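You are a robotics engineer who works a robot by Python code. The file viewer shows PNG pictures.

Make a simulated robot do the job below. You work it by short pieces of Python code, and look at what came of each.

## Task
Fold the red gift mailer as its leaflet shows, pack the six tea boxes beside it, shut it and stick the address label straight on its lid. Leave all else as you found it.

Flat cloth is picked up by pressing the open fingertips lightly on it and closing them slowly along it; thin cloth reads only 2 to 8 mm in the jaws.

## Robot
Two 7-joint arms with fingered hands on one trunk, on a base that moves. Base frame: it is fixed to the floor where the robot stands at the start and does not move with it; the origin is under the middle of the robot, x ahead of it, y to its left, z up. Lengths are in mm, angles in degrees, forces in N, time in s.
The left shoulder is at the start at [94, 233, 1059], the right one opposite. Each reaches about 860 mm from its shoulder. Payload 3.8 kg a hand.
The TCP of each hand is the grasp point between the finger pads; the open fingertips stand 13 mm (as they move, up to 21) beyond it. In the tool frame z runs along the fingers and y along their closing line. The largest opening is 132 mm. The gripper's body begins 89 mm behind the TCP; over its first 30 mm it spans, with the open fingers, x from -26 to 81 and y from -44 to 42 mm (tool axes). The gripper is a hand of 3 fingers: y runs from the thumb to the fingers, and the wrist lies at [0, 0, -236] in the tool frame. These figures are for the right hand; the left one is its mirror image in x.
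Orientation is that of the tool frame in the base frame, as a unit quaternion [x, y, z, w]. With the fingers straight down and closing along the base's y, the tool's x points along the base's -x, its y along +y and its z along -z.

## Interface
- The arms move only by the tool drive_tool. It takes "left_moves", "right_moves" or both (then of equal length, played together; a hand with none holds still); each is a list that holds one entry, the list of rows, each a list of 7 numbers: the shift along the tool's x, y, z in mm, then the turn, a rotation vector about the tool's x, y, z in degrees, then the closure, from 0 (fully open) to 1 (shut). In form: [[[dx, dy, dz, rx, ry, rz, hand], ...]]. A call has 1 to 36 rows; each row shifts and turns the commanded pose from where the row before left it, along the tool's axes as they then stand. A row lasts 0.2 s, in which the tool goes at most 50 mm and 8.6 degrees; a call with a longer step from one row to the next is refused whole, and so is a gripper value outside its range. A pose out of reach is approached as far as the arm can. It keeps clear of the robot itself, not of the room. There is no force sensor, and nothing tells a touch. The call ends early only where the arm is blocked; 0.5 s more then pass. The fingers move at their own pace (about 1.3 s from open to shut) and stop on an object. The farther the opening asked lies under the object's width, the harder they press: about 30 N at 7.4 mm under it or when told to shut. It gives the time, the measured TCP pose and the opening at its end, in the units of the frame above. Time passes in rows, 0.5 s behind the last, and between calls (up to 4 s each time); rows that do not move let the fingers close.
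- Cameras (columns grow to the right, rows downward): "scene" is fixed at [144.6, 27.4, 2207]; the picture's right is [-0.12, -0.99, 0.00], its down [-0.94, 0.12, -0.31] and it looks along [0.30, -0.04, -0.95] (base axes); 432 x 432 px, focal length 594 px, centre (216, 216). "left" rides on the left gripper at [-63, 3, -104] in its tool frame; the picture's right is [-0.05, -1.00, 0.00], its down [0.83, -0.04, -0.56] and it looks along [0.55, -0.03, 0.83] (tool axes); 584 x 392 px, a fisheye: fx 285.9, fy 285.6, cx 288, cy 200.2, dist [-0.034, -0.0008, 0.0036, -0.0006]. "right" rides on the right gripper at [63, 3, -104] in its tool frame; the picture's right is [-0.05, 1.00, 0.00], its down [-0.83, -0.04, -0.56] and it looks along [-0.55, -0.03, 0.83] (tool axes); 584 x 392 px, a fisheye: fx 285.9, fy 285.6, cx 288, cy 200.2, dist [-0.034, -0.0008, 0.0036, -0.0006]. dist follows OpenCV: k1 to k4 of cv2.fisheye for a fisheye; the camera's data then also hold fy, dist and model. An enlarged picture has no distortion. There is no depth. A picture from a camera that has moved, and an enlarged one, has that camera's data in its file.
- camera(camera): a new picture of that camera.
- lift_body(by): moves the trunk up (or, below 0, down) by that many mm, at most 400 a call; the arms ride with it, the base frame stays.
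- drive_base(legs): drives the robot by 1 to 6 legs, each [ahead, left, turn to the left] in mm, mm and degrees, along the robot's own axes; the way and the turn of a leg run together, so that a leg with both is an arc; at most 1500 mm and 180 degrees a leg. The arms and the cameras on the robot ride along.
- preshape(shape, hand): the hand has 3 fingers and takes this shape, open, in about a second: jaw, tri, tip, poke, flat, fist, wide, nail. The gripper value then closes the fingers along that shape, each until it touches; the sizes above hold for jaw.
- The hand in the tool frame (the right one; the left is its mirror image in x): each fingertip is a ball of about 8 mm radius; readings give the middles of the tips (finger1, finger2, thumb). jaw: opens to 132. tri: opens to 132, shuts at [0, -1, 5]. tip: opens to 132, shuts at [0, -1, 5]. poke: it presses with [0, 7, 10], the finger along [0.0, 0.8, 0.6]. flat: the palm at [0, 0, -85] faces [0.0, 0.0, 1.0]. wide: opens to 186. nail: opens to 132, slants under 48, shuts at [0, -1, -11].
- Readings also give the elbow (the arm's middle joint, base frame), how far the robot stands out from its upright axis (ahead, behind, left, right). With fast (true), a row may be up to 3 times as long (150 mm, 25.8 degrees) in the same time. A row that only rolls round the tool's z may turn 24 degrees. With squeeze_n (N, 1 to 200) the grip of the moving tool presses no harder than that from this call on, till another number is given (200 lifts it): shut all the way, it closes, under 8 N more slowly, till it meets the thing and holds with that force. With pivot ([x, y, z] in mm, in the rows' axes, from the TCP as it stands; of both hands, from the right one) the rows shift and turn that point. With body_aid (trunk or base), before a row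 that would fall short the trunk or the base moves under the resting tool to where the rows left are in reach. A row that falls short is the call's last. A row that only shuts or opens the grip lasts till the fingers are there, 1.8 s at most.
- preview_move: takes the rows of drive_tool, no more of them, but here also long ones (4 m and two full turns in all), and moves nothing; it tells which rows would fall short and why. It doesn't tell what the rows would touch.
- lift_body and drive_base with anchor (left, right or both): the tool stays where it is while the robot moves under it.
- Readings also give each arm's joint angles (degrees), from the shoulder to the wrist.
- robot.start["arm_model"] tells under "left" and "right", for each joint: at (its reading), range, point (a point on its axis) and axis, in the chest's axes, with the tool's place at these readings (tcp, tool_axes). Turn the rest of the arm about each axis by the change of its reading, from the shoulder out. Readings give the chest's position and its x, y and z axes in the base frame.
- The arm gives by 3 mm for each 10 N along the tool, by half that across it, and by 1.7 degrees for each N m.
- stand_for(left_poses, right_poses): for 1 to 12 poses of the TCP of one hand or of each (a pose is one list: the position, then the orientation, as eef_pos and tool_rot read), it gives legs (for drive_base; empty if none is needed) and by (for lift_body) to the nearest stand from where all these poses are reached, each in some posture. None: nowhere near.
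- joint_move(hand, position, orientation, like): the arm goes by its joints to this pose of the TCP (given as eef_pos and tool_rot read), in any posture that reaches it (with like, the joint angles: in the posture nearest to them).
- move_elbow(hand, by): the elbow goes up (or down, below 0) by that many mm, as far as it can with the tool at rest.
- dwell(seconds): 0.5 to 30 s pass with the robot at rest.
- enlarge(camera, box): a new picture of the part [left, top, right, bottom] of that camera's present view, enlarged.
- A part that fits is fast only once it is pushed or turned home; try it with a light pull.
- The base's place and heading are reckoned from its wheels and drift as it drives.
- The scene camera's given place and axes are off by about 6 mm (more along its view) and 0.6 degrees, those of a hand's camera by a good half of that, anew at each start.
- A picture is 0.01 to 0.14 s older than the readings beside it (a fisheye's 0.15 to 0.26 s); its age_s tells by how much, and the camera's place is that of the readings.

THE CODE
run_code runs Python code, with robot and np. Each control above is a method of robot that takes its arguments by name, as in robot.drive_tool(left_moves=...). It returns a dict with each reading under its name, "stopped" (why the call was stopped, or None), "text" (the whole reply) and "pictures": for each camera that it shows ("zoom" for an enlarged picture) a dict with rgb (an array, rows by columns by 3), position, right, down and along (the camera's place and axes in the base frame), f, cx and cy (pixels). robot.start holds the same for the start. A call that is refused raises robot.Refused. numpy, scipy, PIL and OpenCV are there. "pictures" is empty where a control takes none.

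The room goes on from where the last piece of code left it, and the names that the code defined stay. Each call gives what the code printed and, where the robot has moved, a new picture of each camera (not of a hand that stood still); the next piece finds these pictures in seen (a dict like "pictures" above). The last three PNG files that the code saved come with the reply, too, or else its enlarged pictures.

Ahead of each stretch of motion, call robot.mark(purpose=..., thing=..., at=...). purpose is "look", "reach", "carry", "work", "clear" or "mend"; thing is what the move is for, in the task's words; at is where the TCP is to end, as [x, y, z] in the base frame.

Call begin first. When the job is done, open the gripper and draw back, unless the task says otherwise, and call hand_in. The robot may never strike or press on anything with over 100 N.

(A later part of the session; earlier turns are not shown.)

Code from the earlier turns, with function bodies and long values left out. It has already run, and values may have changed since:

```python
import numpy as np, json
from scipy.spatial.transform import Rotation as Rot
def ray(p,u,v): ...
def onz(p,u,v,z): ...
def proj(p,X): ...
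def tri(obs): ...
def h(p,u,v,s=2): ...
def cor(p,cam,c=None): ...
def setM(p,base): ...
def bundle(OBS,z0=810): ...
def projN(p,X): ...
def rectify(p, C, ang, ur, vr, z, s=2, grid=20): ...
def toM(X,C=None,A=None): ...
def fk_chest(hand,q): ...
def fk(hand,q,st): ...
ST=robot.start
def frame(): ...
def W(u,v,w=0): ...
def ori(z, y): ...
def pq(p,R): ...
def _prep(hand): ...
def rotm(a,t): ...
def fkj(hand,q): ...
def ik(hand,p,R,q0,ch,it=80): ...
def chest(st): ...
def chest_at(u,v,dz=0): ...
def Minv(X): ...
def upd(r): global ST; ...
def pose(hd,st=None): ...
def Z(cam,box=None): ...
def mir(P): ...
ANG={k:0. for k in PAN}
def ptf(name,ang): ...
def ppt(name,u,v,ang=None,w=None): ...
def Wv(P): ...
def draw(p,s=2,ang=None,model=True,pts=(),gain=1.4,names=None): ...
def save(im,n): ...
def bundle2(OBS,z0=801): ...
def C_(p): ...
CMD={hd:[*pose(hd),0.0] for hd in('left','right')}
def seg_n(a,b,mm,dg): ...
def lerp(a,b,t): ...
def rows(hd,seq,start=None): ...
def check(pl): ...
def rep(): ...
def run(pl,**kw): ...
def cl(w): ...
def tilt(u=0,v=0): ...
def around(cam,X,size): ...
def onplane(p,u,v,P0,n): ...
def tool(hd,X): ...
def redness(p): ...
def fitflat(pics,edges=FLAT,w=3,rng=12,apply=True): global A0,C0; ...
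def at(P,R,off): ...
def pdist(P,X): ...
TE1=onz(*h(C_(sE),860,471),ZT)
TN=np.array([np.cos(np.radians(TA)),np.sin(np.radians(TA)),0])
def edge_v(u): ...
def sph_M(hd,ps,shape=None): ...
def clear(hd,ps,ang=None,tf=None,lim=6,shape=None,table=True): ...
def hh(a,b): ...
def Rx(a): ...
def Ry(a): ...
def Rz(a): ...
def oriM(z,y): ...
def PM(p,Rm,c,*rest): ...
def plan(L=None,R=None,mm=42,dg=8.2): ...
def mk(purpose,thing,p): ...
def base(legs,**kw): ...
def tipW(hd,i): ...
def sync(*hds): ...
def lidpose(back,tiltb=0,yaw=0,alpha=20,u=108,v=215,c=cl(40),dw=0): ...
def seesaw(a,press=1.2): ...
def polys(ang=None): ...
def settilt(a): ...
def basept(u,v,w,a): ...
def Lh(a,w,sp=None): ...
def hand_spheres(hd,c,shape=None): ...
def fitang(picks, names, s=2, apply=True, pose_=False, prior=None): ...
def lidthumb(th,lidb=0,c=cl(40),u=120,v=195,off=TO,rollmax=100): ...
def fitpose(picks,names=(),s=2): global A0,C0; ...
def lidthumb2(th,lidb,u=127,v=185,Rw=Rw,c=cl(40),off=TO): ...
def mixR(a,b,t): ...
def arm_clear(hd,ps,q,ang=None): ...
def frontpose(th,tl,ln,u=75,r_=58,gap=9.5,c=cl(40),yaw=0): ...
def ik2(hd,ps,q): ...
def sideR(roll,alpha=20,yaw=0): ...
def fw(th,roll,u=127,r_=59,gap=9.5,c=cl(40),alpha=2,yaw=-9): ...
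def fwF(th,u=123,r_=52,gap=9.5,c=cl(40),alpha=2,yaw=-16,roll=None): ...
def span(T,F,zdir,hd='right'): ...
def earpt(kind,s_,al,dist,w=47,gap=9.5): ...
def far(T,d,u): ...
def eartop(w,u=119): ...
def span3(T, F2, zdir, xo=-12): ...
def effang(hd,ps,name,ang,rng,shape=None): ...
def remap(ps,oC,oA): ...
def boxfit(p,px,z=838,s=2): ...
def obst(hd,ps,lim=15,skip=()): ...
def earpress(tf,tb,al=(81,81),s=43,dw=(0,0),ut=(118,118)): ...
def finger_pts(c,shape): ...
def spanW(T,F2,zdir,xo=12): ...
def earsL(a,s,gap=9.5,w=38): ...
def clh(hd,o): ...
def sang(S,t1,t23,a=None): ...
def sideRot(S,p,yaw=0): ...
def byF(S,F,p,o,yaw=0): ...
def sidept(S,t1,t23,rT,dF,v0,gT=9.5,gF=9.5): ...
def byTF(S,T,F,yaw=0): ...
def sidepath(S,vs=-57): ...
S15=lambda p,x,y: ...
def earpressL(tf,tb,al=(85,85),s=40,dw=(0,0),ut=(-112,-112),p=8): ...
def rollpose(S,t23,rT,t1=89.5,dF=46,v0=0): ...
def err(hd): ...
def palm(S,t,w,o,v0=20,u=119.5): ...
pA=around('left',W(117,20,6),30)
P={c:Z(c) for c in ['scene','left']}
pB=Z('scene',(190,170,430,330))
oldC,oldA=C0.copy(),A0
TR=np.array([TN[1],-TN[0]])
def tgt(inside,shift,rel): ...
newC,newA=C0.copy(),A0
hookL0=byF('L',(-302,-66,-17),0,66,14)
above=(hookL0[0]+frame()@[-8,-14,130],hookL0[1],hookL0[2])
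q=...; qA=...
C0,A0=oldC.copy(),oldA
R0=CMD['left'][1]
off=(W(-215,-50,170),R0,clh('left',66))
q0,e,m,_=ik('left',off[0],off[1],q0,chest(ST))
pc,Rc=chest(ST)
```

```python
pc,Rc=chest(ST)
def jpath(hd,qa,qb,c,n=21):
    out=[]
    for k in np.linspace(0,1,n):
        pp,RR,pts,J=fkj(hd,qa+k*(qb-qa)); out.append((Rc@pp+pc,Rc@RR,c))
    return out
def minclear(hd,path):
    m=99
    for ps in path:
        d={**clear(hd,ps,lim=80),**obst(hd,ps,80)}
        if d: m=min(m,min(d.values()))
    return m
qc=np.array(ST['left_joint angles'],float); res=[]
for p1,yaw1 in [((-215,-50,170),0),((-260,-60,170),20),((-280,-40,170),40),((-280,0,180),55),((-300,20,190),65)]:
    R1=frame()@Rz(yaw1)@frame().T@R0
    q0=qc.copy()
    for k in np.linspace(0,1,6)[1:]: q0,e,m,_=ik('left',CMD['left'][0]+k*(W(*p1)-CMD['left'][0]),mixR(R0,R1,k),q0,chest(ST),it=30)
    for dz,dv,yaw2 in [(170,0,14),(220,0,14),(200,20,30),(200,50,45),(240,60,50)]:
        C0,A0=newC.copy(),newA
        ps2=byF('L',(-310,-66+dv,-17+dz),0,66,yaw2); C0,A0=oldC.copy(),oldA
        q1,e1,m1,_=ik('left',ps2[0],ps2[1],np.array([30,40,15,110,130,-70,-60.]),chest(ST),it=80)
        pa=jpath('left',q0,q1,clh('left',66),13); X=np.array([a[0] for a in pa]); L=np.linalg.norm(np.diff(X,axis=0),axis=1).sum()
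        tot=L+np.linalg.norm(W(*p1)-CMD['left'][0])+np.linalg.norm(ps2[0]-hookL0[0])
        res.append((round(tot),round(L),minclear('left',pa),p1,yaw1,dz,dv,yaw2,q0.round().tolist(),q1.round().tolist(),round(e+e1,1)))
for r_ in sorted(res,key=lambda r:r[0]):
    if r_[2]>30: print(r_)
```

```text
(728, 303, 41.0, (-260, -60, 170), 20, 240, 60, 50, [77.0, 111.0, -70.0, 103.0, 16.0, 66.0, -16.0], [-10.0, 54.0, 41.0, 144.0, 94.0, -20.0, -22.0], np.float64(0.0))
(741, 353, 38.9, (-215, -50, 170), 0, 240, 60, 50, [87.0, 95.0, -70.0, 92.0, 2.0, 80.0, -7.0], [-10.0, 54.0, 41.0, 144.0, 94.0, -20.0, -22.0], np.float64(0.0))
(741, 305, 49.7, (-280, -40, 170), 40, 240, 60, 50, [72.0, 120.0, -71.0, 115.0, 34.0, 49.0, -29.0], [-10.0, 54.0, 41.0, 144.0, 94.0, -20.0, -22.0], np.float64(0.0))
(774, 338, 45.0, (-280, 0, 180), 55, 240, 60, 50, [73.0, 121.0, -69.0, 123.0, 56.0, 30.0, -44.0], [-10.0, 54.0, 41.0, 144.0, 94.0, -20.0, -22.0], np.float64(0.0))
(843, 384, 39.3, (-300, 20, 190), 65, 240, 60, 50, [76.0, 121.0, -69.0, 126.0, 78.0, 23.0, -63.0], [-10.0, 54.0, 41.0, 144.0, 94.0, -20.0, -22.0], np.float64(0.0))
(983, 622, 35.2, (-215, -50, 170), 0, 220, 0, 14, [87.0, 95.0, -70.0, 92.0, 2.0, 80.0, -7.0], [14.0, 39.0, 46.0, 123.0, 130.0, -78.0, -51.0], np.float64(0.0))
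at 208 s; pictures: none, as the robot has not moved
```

```python
res=[]
for p1,yaw1,pit1,roll1 in [((-250,-50,140),20,0,20),((-265,-40,140),35,0,30),((-265,-20,150),45,15,30),((-250,-30,150),30,20,20)]:
    R1=frame()@Rz(yaw1)@Ry(pit1)@frame().T@R0@Rz(-roll1)
    q0=qc.copy()
    for k in np.linspace(0,1,6)[1:]: q0,e,m,_=ik('left',CMD['left'][0]+k*(W(*p1)-CMD['left'][0]),mixR(R0,R1,k),q0,chest(ST),it=25)
    for dz,dv,yaw2,pp2 in [(150,20,30,0),(170,50,45,0),(170,50,35,-15),(200,60,40,0),(140,40,40,-15)]:
      for g in ([30,40,15,110,130,-70,-60.],[55,85,-25,120,120,-30,-70.]):
        C0,A0=newC.copy(),newA
        ps2=byF('L',(-300,-66+dv,-17+dz+40),pp2,66,yaw2); C0,A0=oldC.copy(),oldA
        q1,e1,m1,_=ik('left',ps2[0],ps2[1],np.array(g),chest(ST),it=25)
        if q1[5]>-10 or e1>1: continue
        pa=jpath('left',q0,q1,clh('left',66),11); X=np.array([a[0] for a in pa]); L=np.linalg.norm(np.diff(X,axis=0),axis=1).sum()
        tot=L+np.linalg.norm(W(*p1)-CMD['left'][0])+np.linalg.norm(ps2[0]-hookL0[0])
        res.append((round(tot),round(L),minclear('left',pa),p1,yaw1,pit1,roll1,dz,dv,yaw2,pp2,q0.round().tolist(),q1.round().tolist(),round(m1)))
for r_ in sorted(res,key=lambda r:r[0])[:40]:
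    if r_[2]>30: print(r_)
print((frame().T@R1).round(2))
```

```text
(632, 254, 53.3, (-265, -40, 140), 35, 0, 30, 170, 50, 45, 0, [73.0, 114.0, -74.0, 112.0, 29.0, 51.0, 0.0], [-17.0, 60.0, 35.0, 141.0, 136.0, -13.0, -67.0], 3)
(662, 284, 35.2, (-265, -20, 150), 45, 15, 30, 170, 50, 45, 0, [82.0, 119.0, -71.0, 120.0, 8.0, 30.0, 30.0], [-17.0, 60.0, 35.0, 141.0, 136.0, -13.0, -67.0], 3)
(663, 295, 36.0, (-250, -50, 140), 20, 0, 20, 170, 50, 45, 0, [78.0, 107.0, -74.0, 103.0, 15.0, 64.0, 0.0], [-17.0, 60.0, 35.0, 141.0, 136.0, -13.0, -67.0], 3)
(668, 259, 48.3, (-265, -40, 140), 35, 0, 30, 200, 60, 40, 0, [73.0, 114.0, -74.0, 112.0, 29.0, 51.0, 0.0], [-14.0, 63.0, 40.0, 137.0, 139.0, -20.0, -63.0], 7)
(684, 274, 41.1, (-265, -20, 150), 45, 15, 30, 200, 60, 40, 0, [82.0, 119.0, -71.0, 120.0, 8.0, 30.0, 30.0], [-14.0, 63.0, 40.0, 137.0, 139.0, -20.0, -63.0], 7)
(697, 330, 41.9, (-250, -30, 150), 30, 20, 20, 170, 50, 45, 0, [92.0, 113.0, -74.0, 112.0, -11.0, 46.0, 33.0], [-17.0, 60.0, 35.0, 141.0, 136.0, -13.0, -67.0], 3)
(700, 322, 32.7, (-265, -40, 140), 35, 0, 30, 170, 50, 45, 0, [73.0, 114.0, -74.0, 112.0, 29.0, 51.0, 0.0], [-2.0, 41.0, 38.0, 141.0, 103.0, -35.0, -37.0], 3)
(713, 313, 40.2, (-250, -50, 140), 20, 0, 20, 200, 60, 40, 0, [78.0, 107.0, -74.0, 103.0, 15.0, 64.0, 0.0], [-14.0, 63.0, 40.0, 137.0, 139.0, -20.0, -63.0], 7)
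(725, 347, 41.5, (-265, -20, 150), 45, 15, 30, 170, 50, 45, 0, [82.0, 119.0, -71.0, 120.0, 8.0, 30.0, 30.0], [-2.0, 41.0, 38.0, 141.0, 103.0, -35.0, -37.0], 3)
(767, 401, 31.4, (-250, -30, 150), 30, 20, 20, 170, 50, 45, 0, [92.0, 113.0, -74.0, 112.0, -11.0, 46.0, 33.0], [-2.0, 41.0, 38.0, 141.0, 103.0, -35.0, -37.0], 3)
[[ 0.13  0.62  0.77]
 [ 0.62 -0.66  0.43]
 [ 0.78  0.42 -0.47]]
at 208 s; pictures: none, as the robot has not moved
```

```python
R1=frame()@Rz(35)@frame().T@R0@Rz(-30); pL=CMD['left'][0].copy()
Lw=[None,(pL+[0,0,8],R0,clh('left',76),None,2),(pL+frame()@[-8,-2,24],R0,clh('left',80)),(W(-175,-25,118),mixR(R0,R1,0.3),clh('left',70)),(W(-265,-40,140),R1,clh('left',66))]
Rw=[(None,None,1.0,None,3),None,None,None,None]
pl=plan(L=Lw,R=Rw)
print([min(list(clear('left',a,lim=50).values())+[50]) for a in pl['left']])
mk('clear','mailer left ears',Lw[-1][0]); run(pl,squeeze_n=25)
C0,A0=newC.copy(),newA; ps2=byF('L',(-300,-6,223),0,66,40); C0,A0=oldC.copy(),oldA
q1,e1,m1,_=ik('left',ps2[0],ps2[1],np.array([-14,63,40,137,139,-20,-63.]),chest(ST),it=25)
pa=jpath('left',np.array(ST['left_joint angles'],float),q1,clh('left',66),15); print('clear',minclear('left',pa),q1.round(),[Minv(a[0]).round().tolist() for a in pa[::2]])
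```

```text
[-9.1, -9.1, -9.1, -5.9, -2.2, 13.0, 26.4, 47.0, 50, 50, 50, 50, 50]
t 212.2
left M [-266.2  -39.   137.8] err [-1.2  1.  -2.2] rot [ 0.3  0.1 -0.2] w 65.5 q [ 74. 113. -75. 111.  29.  51.  -0.]
   tips [[-237.9, -68.7, 153.0], [-244.4, -54.5, 171.8], [-284.7, -11.1, 111.7]] tool [[-12.2, 41.7, 4.7], [12.3, 41.2, 4.6], [0.2, -42.3, 3.9]]
right M [119.8  11.6  39.1] err [ 0.3 -0.4  1.1] rot [-0.1  0.3 -0.1] w 13.1 q [120.  55. -91. 138.  52. -95.  32.]
   tips [[109.1, 4.4, 29.0], [109.1, 22.5, 44.6], [129.7, 12.9, 36.8]] tool [[12.0, 10.7, 3.2], [-11.9, 10.8, 2.8], [0.4, -9.9, 2.6]]
clear 41.4 [-10.  60.  39. 137. 130. -24. -55.] [[-266.0, -39.0, 133.0], [-224.0, 6.0, 143.0], [-199.0, 33.0, 147.0], [-191.0, 42.0, 145.0], [-196.0, 34.0, 142.0], [-212.0, 9.0, 143.0], [-233.0, -34.0, 154.0], [-254.0, -90.0, 175.0]]
at 212 s; pictures: scene, right, left
```

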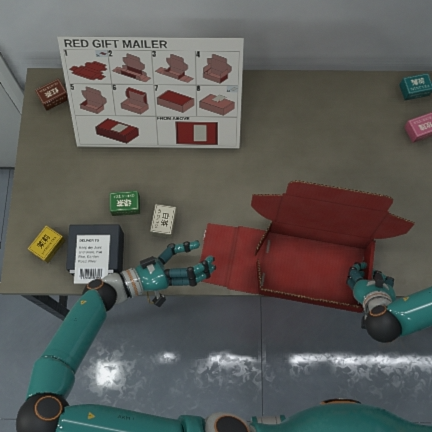

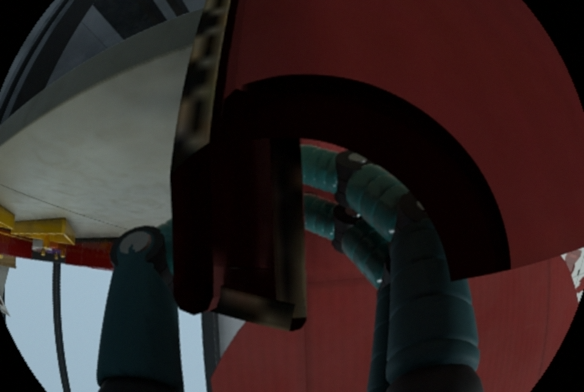

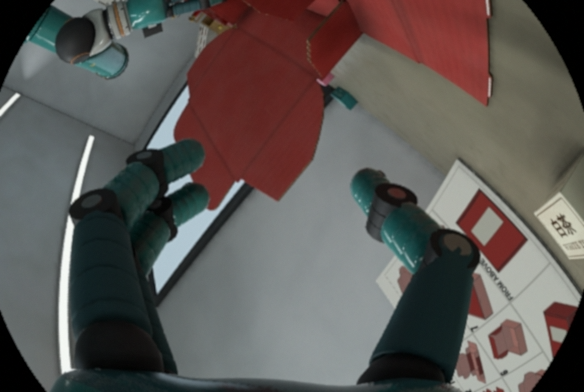

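```python
mk('reach','mailer left side flap',ps2[0])
r_=robot.joint_move(hand='left',position=[float(x) for x in ps2[0]],orientation=[float(x) for x in Rot.from_matrix(ps2[1]).as_quat()],like=[float(x) for x in q1])
upd(r_); print(r_['stopped'],r_['clock']); sync('left'); rep()
pB=Z('scene',(190,170,430,330)); save(draw(pB),'z2.png')
```

```text
None 216.2
left M [-253.5  -90.3  182.1] err [0. 0. 0.] rot [0. 0. 0.] w 65.7 q [-22.  69.  42. 137. 162. -16. -84.]
   tips [[-240.5, -92.9, 223.8], [-261.0, -79.5, 223.3], [-251.7, -87.2, 139.8]] tool [[-12.2, 41.7, 4.7], [12.3, 41.2, 4.6], [0.2, -42.3, 3.9]]
right M [119.9  11.8  39.1] err [ 0.4 -0.2  1.1] rot [-0.2  0.2 -0.2] w 13.1 q [121.  55. -90. 138.  53. -96.  32.]
   tips [[109.1, 4.7, 29.0], [109.1, 22.8, 44.6], [129.8, 13.1, 36.8]] tool [[12.0, 10.7, 3.2], [-11.9, 10.8, 2.8], [0.4, -9.9, 2.6]]
at 216 s; pictures: scene, left, z2.png
```

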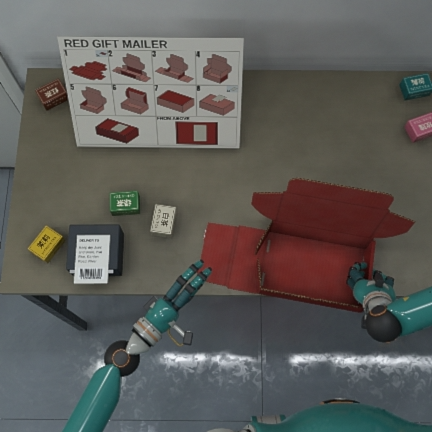

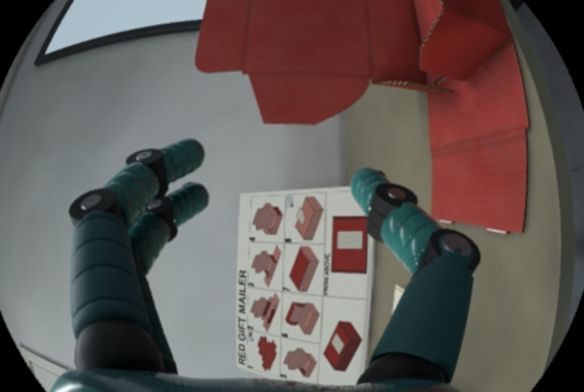

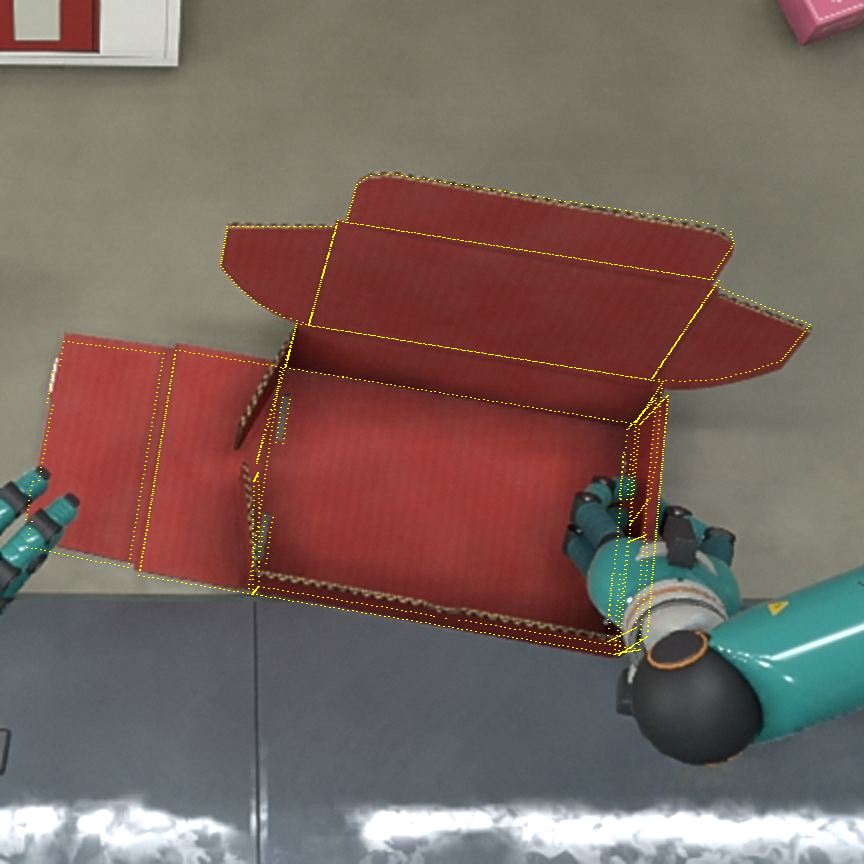

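```python
ANG.update(front=85,back=83,earFL=79,earBL=77)
C0,A0=newC.copy(),newA
rT=remap(tuple(CMD['right']),oldC,oldA)
hookL0=byF('L',(-304,-68,-17),0,66,14)
above=byF('L',(-314,-80,120),0,66,20)
pl=plan(L=[above+(None,7)],R=[rT+(None,7)]); check(pl)
print([min(list(clear('left',a,lim=50).values())+[50]) for a in pl['left']])
```

```text
left 7 rows; ik err 0.0 margin 8 q [  6.  28.  42. 123. 124. -78. -64.] elbow [-489. -437.  -28.]
right 7 rows; ik err 0.0 margin 4 q [117.  72. -91. 139.  46. -75.   7.] elbow [ 402. -193.  302.]
every row is in reach
left fingertips at the last pose, as now bent (base frame): [[342.0, 28.0, 920.0], [365.0, 36.0, 920.0], [354.0, 33.0, 837.0]]
right fingertips at the last pose, as now bent (base frame): [[440.0, -392.0, 829.0], [459.0, -392.0, 844.0], [449.0, -413.0, 837.0]]
[50, 50, 50, 50, 50, 50, 44.9]
at 216 s; pictures: scene
```

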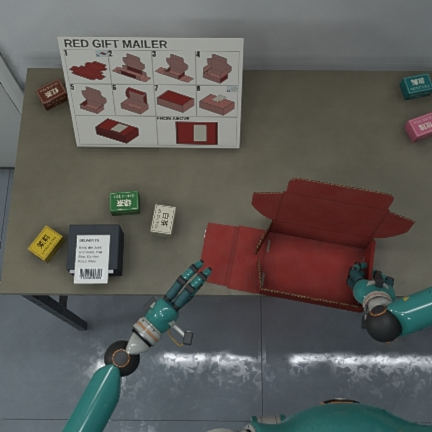

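```python
mk('carry','mailer',rT[0]); run(pl)
```

```text
t 218.0
left M [-320.3  -80.9   78.1] err [-1.2  1.  -0.9] rot [ 0.5 -0.4 -0.2] w 65.7 q [ -9.  48.  30. 121. 145. -59. -86.]
   tips [[-312.1, -91.1, 119.8], [-320.5, -68.1, 119.4], [-316.4, -79.0, 35.8]] tool [[-12.2, 41.7, 4.7], [12.3, 41.2, 4.6], [0.2, -42.3, 3.9]]
right M [120.6  11.1  39. ] err [ 1.1 -0.9  1. ] rot [-0.1  0.1 -0. ] w 12.9 q [118.  72. -93. 139.  45. -74.   8.]
   tips [[109.7, 4.1, 27.9], [109.8, 21.5, 44.8], [130.5, 12.5, 36.7]] tool [[12.5, 10.9, 4.1], [-11.7, 10.8, 2.2], [0.4, -9.9, 2.6]]
at 218 s; pictures: scene, right, left
```

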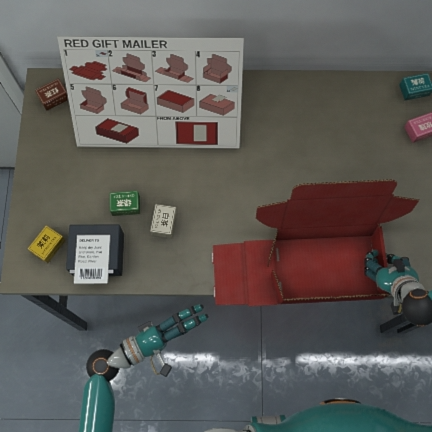

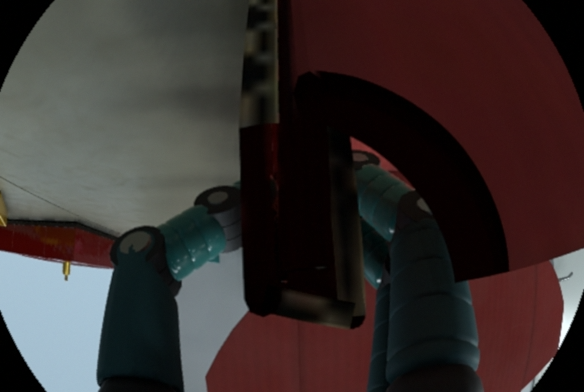

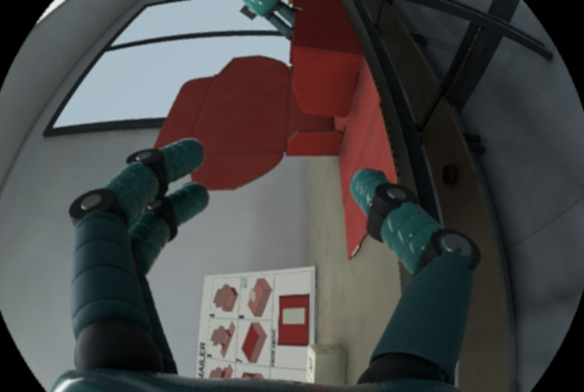

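```python
P={c:Z(c) for c in ['scene','left']}
pB=Z('scene',(200,170,432,340)); save(draw(pB),'z2.png'); save(draw(P['left']),'s_left.png')
```

```text
at 218 s; pictures: z2.png, s_left.png
```

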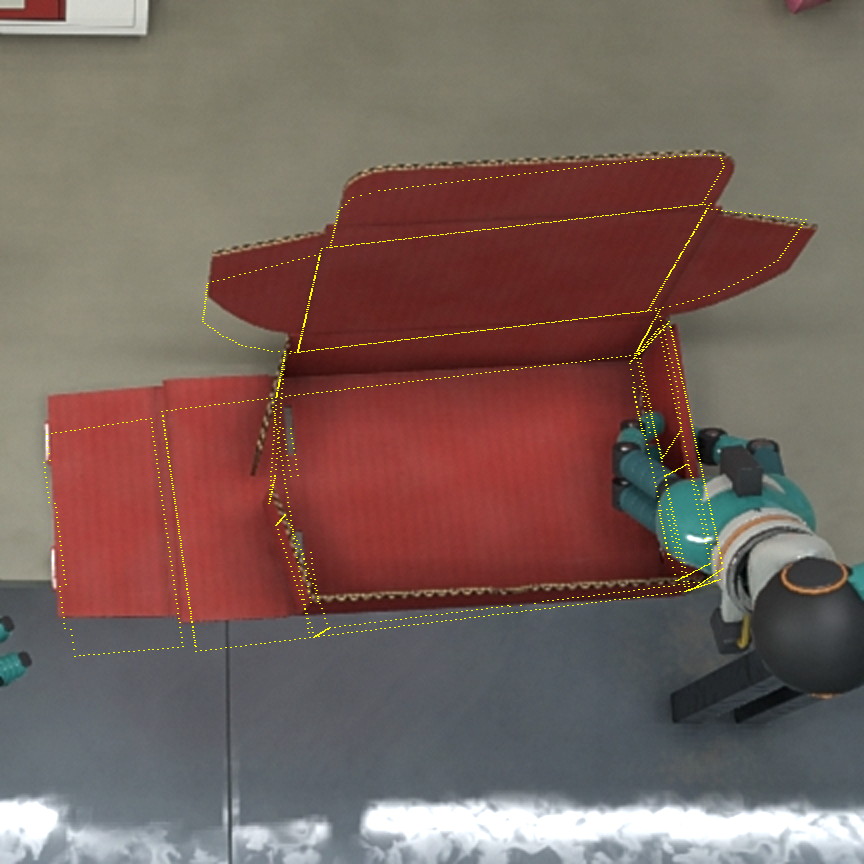

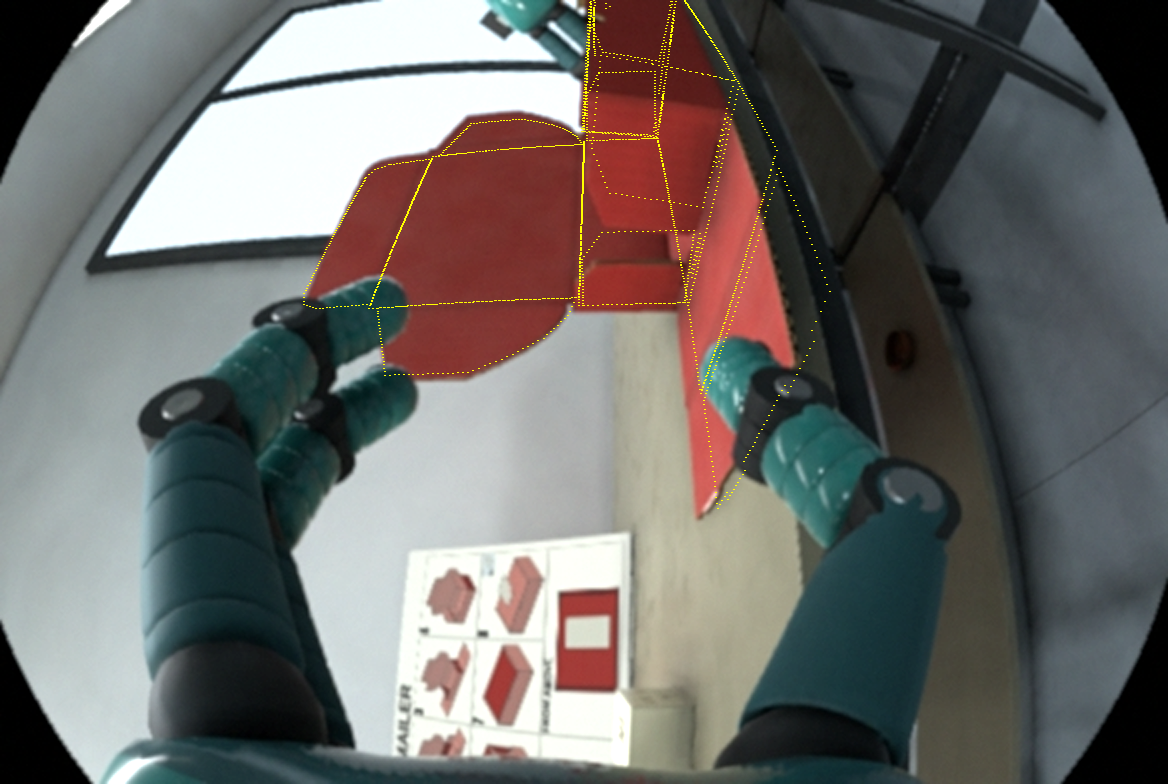

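```python
run(plan(R=[(CMD['right'][0],Rz(5)@CMD['right'][1],1.0,None,3)]))
```

```text
t 218.9
left M [-320.1  -80.7   78.4] err [-1.   1.2 -0.6] rot [ 0.5 -0.3 -0.2] w 65.7 q [ -9.  49.  30. 121. 145. -59. -86.]
   tips [[-311.8, -90.9, 120.1], [-320.1, -67.9, 119.7], [-316.3, -78.8, 36.1]] tool [[-12.2, 41.7, 4.7], [12.3, 41.2, 4.6], [0.2, -42.3, 3.9]]
right M [120.   11.8  38.3] err [ 0.5 -0.2  0.3] rot [-0.2  0.3 -0.4] w 12.9 q [117.  75. -93. 139.  45. -69.   3.]
   tips [[109.7, 4.0, 27.2], [108.4, 21.3, 44.2], [129.8, 14.0, 36.0]] tool [[12.5, 10.9, 4.1], [-11.7, 10.8, 2.2], [0.4, -9.9, 2.6]]
at 219 s; pictures: scene, right
```

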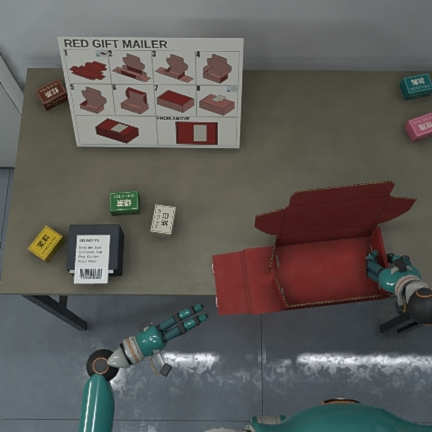

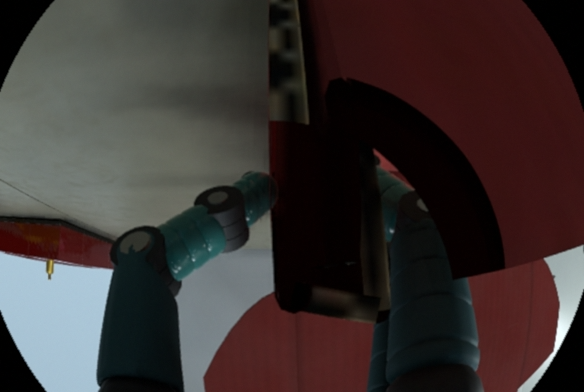

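```python
P={c:Z(c) for c in ['scene','left']}
pB=Z('scene',(200,170,432,340)); save(draw(pB),'z2.png'); save(draw(P['left']),'s_left.png')
```

```text
at 219 s; pictures: z2.png, s_left.png
```

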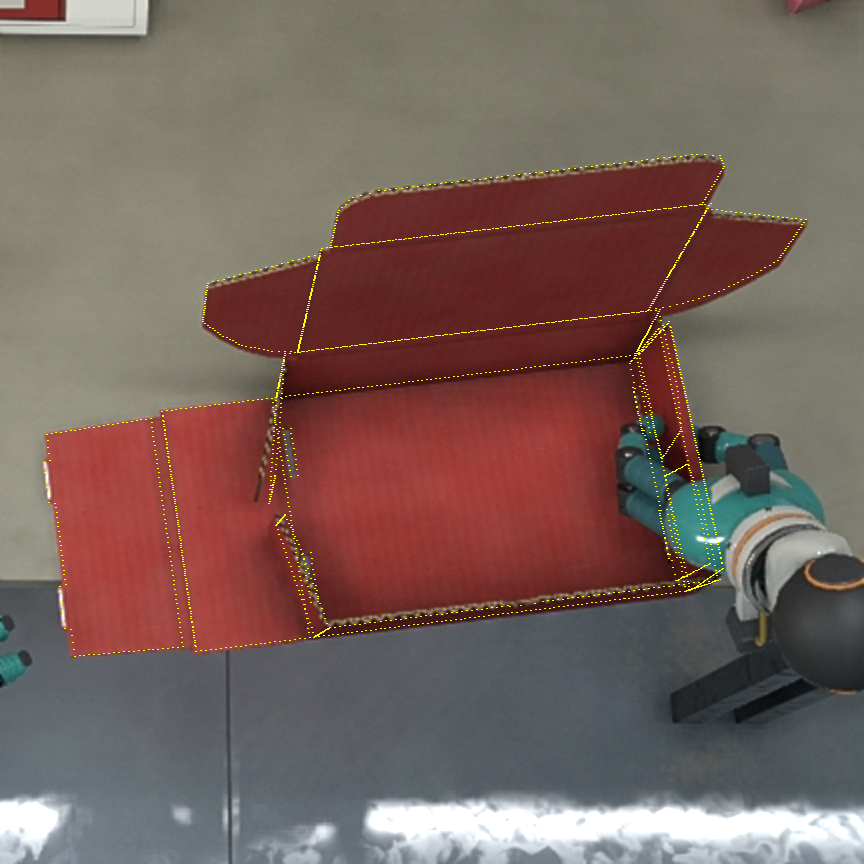

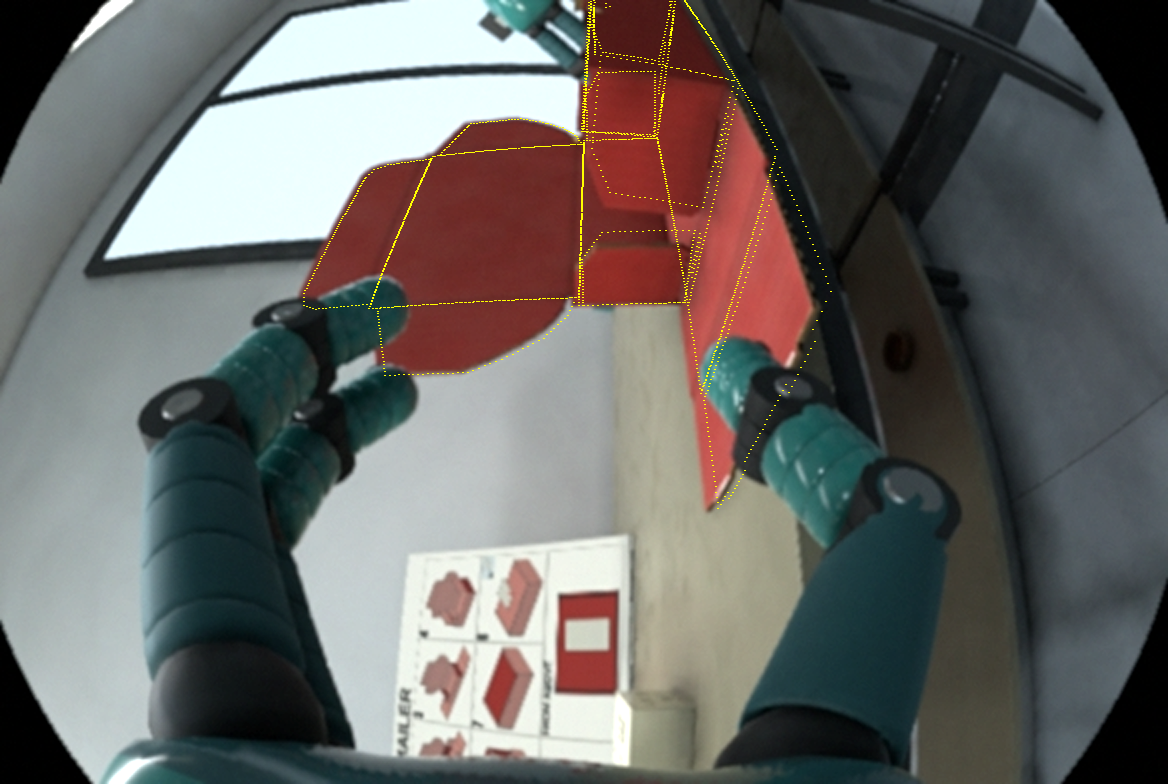

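```python
ANG.update(earFL=75,earBL=73)
br,p_,o_=byTF('R',np.array([134,10,21.]),np.array([45,10,11.])); print(Minv(br[0]),p_,o_)
brU=(br[0]+frame()@[5,0,10],br[1],br[2]); brP=(br[0]+[0,0,-8.5],frame()@Ry(-2.4)@frame().T@br[1],br[2])
print((frame().T@br[1])[:,2].round(3),(frame().T@brP[1])[:,2].round(3))
Rw=[(CMD['right'][0]+frame()@[0,-2,3],None,cl(30),None,2),palm('R',26,42,58,4,118),palm('R',8,36,o_,8,106),brU,br,brP+(5,)]
a1=byF('L',(-312,-76,60),0,66,17); a2=byF('L',(-308,-72,15),0,66,14)
Lw=[None,a1,a2,hookL0,None,None]
pl=plan(L=Lw,R=Rw); check(pl)
for a,b in zip(pl['left'],pl['right']): print(clear('left',a,lim=9),{k:v for k,v in clear('right',b,lim=5).items() if not k.startswith('table') and not k.startswith('ear')})
```

```text
[88.53552937 10.         20.77893984] 95.57922710045455 72.56003573022959
[ 0.097  0.    -0.995] [ 0.139  0.    -0.99 ]
left 12 rows; ik err 0.0 margin 22 q [  9.  27.  27.  99. 121. -85. -89.] elbow [-475. -418.  -37.]
right 12 rows; ik err 0.0 margin 5 q [123.  53. -91. 103.  95. -84. -22.] elbow [ 313. -126.  314.]
every row is in reach
left fingertips at the last pose, as now bent (base frame): [[355.0, 18.0, 783.0], [378.0, 24.0, 783.0], [366.0, 22.0, 700.0]]
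right fingertips at the last pose, as now bent (base frame): [[433.0, -361.0, 808.0], [457.0, -362.0, 809.0], [445.0, -382.0, 812.0]]
{} {'sideR/thtip': 1.9, 'sideR/thl0': 4.8, 'innerR/f1tip': 1.5, 'innerR/f1l0': 4.8, 'innerR/f2tip': 3.5}
{} {}
{} {}
{} {}
{} {}
{} {}
{} {}
{} {}
{} {}
{} {'base/f1tip': 0.5, 'base/f2tip': 0.5, 'sideR/thtip': 0.3, 'sideR/thl0': 0.9, 'sideR/thl1': 3.6, 'sideR/thl2': -1.5, 'stripR/thl2': -1.5, 'innerR/thl2': 4.8}
{} {'base/f1tip': -4.7, 'base/f1l0': 0.6, 'base/f2tip': -4.7, 'base/f2l0': 0.6, 'sideR/thtip': 0.3, 'sideR/thl0': 0.8, 'sideR/thl1': 3.0, 'sideR/thl2': -4.4, 'stripR/thl2': -4.4, 'innerR/thl2': 1.2}
{} {'base/f1tip': -9.2, 'base/f1l0': -4.6, 'base/f2tip': -9.2, 'base/f2l0': -4.6, 'sideR/thtip': 0.3, 'sideR/thl0': 0.7, 'sideR/thl1': 2.4, 'sideR/thl2': -6.5, 'stripR/thl2': -6.5, 'innerR/thl2': -2.6}
at 219 s; pictures: scene
```

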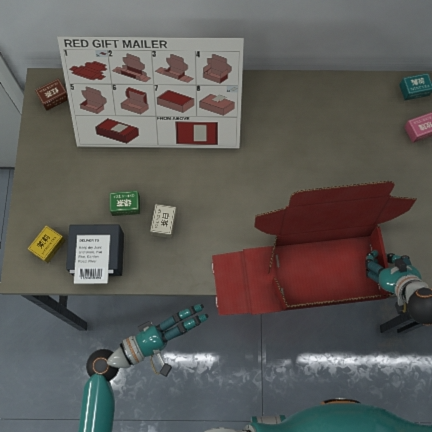

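```python
br,p_,o_=byTF('R',np.array([136,10,15.5]),np.array([57,10,11.])); print(Minv(br[0]),p_,o_,clear('right',br,lim=6))
brU=(br[0]+frame()@[4,0,10],br[1],br[2]); brP=(br[0]+[0,0,-9],frame()@Ry(-2.0)@frame().T@br[1],br[2])
Rw=[(CMD['right'][0]+frame()@[0,-2,3],None,cl(30),None,2),palm('R',26,42,54,4,118),palm('R',8,36,o_,8,108),brU,br,brP+(5,)]
pl=plan(L=Lw,R=Rw)
mk('reach','mailer base',brP[0]); run(pl,squeeze_n=10)
```

```text
[95.80949968 10.         18.07610093] 92.31892926862625 62.12806076228584 {'base/f1tip': 0.5, 'base/f1l0': 5.7, 'base/f2tip': 0.5, 'base/f2l0': 5.7, 'earBR/thtip': 5.5, 'sideR/thtip': 2.4, 'sideR/thl0': 3.6, 'sideR/thl2': 3.5, 'stripR/thl2': 3.5, 'table/f1tip': 3.0, 'table/f2tip': 3.0}
t 222.6
left M [-309.4  -69.1  -58.9] err [-0.   0.2 -0.9] rot [ 0.4 -0.5 -0.2] w 65.7 q [   4.   42.   13.   98.  138.  -72. -101.]
   tips [[-302.3, -80.1, -17.2], [-308.2, -56.4, -17.6], [-305.2, -67.7, -101.2]] tool [[-12.2, 41.7, 4.7], [12.3, 41.2, 4.6], [0.2, -42.3, 3.9]]
right M [94.8  8.9 19.9] err [-1.  -1.1 10.8] rot [0.1 1.3 0. ] w 60.0 q [124.  57. -92. 105.  99. -79. -25.]
   tips [[56.9, -2.3, 13.4], [57.1, 20.8, 13.1], [134.3, 9.1, 18.1]] tool [[11.2, 38.2, 4.5], [-11.9, 38.0, 4.9], [-0.2, -39.4, 3.9]]
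at 223 s; pictures: scene, right, left
```

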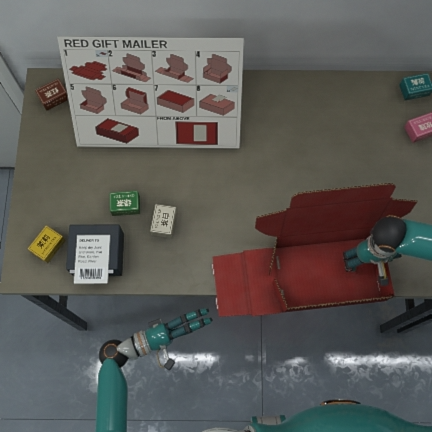

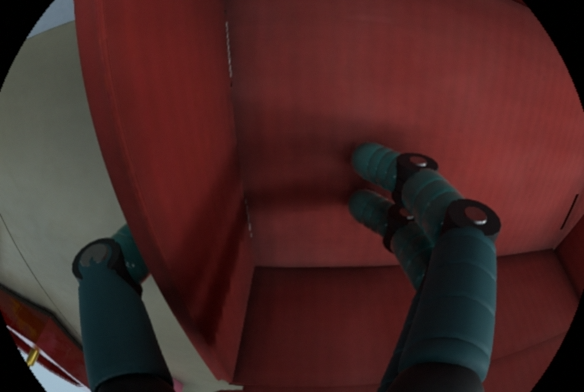

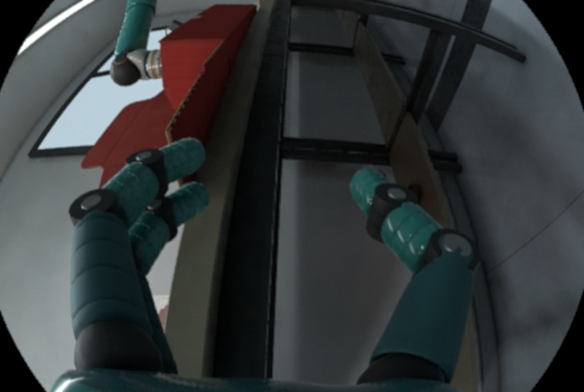

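```python
P={c:Z(c) for c in ['scene','left','right']}
pB=Z('scene',(200,170,432,340)); save(draw(pB),'z2.png'); save(draw(P['left']),'s_left.png'); save(draw(P['right']),'s_right.png')
```

```text
at 223 s; pictures: z2.png, s_left.png, s_right.png
```

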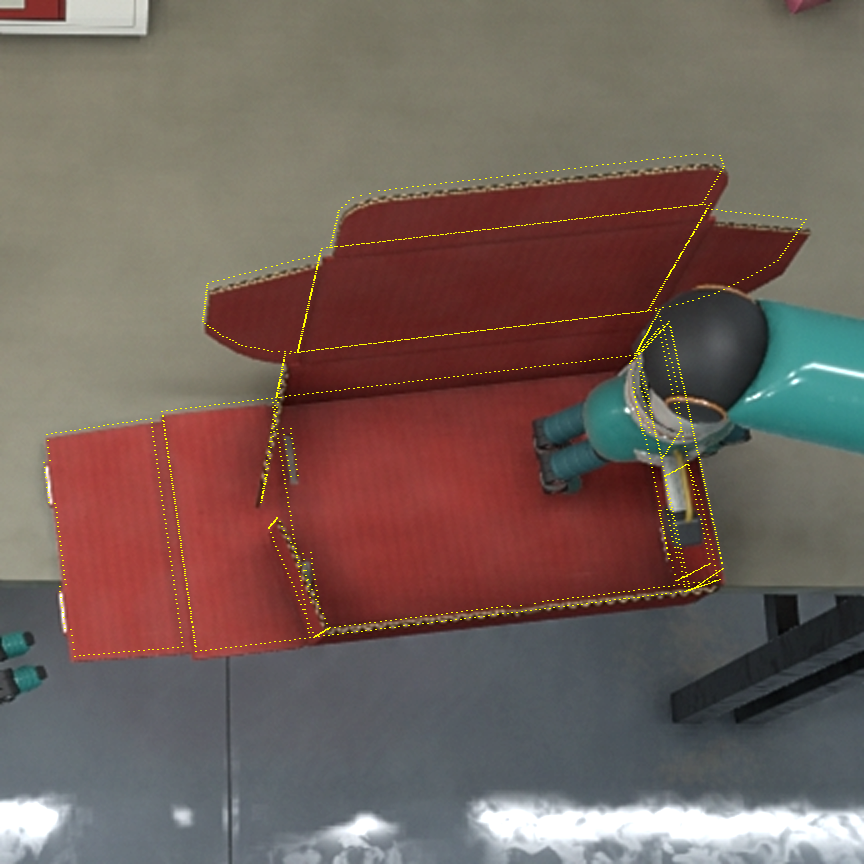

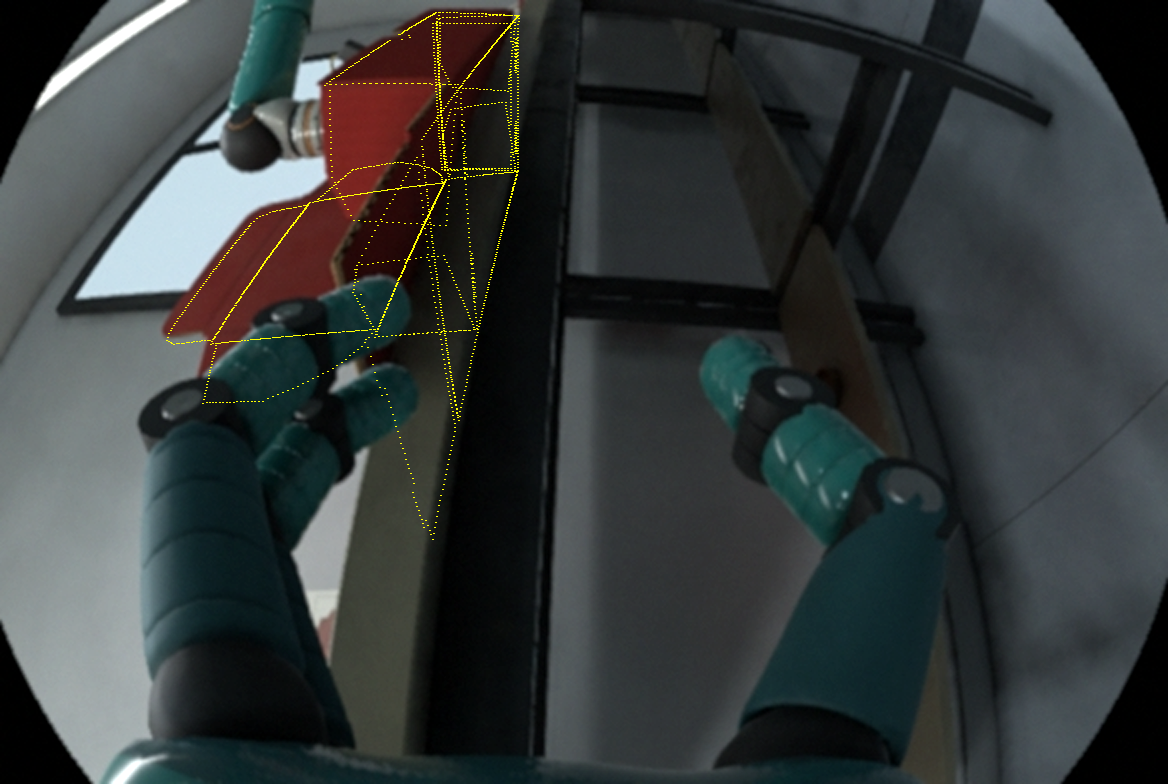

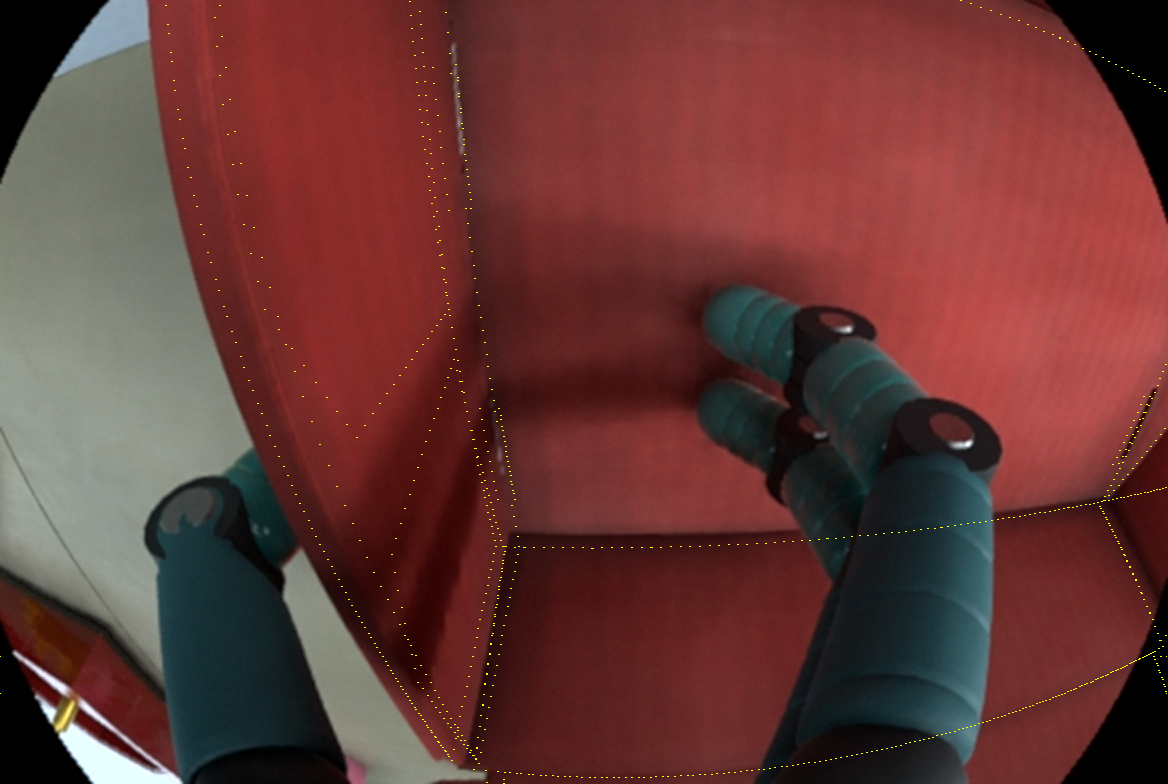

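```python
C0=W(1.5,-5)[:2]; A0-=0.4; print([round(edge_v(u)) for u in(-260,-120,120)])
SPL=sidepath('L',vs=-55)
hookL1=byF('L',(-264,-55,-16),0,66,14)
seq=[hookL1]+[x[0]+(None,2) for x in SPL[:7]]+[rollpose('L',55,46,88,47,-3)+(None,2),rollpose('L',75,45,88.5,46,0)+(None,2)]
pl=plan(L=seq); check(pl)
print([{k:v for k,v in clear('left',a,lim=9).items() if k.startswith('table')} for a in pl['left']], min(hh(a,CMD['right'])[0] for a in pl['left']))
mk('work','mailer left side wall',seq[-1][0]); run(pl,squeeze_n=12)
ANG.update(sang('L',88.5,75)); ANG.update(earFL=88,earBL=88)
```

```text
[-23, -41, -71]
left 21 rows; ik err 0.0 margin 22 q [ 61.  59. -15. 122.  94. -75. -23.] elbow [-509. -142.  103.]
every row is in reach
left fingertips at the last pose, as now bent (base frame): [[418.0, -204.0, 906.0], [442.0, -204.0, 906.0], [430.0, -148.0, 845.0]]
[{}, {}, {}, {}, {}, {}, {}, {}, {}, {}, {}, {}, {}, {}, {}, {}, {}, {}, {}, {}, {}] 110
t 227.4
left M [-1.12e+02 -1.00e-01  7.96e+01] err [-1.6 -0.1  1.6] rot [ 0.2 -0.2 -0.1] w 55.3 q [ 69.  74. -31. 122. 104. -58. -27.]
   tips [[-84.2, -11.8, 101.8], [-84.8, 11.8, 102.6], [-134.4, 0.8, 49.4]] tool [[-11.5, 35.2, 5.4], [12.1, 35.3, 4.4], [0.8, -37.4, 4.0]]
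right M [95.5 16.1 17.6] err [1.3 0.4 8.5] rot [ 0.1  1.3 -0.2] w 63.4 q [124.  57. -93. 104.  98. -78. -25.]
   tips [[56.5, 3.9, 10.6], [54.0, 27.1, 10.8], [135.0, 16.4, 15.8]] tool [[12.1, 39.3, 4.9], [-11.1, 41.8, 4.7], [-0.2, -39.4, 3.9]]
at 228 s; pictures: scene, left
```

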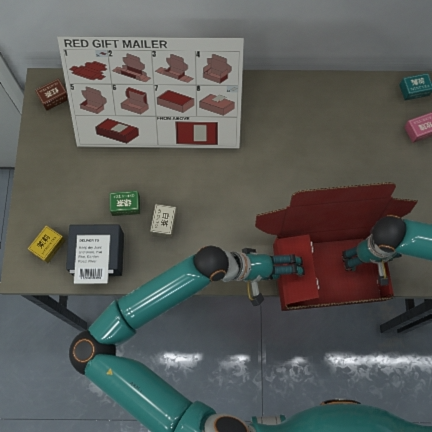

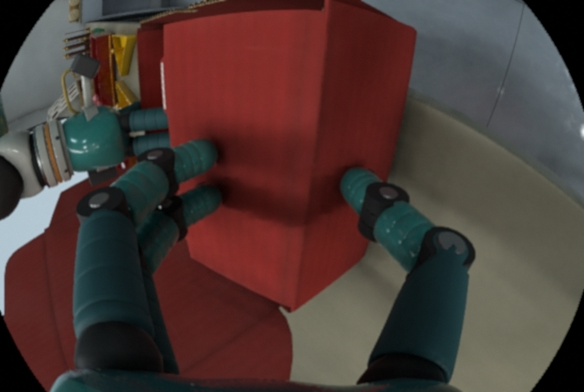

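```python
P={c:Z(c) for c in ['scene','left','right']}
pB=Z('scene',(230,170,432,340)); save(draw(pB),'z2.png'); save(draw(P['left'],names=['base','front','back','lid','flapL','sideL','stripL','innerL']),'s_left.png'); pE=around('right',W(-121,-10,50),130); save(draw(pE,s=1.5,gain=2.0,names=['base','front','back','earFL','earBL','innerL']),'z.png')
```

```text
at 228 s; pictures: z2.png, s_left.png, z.png
```

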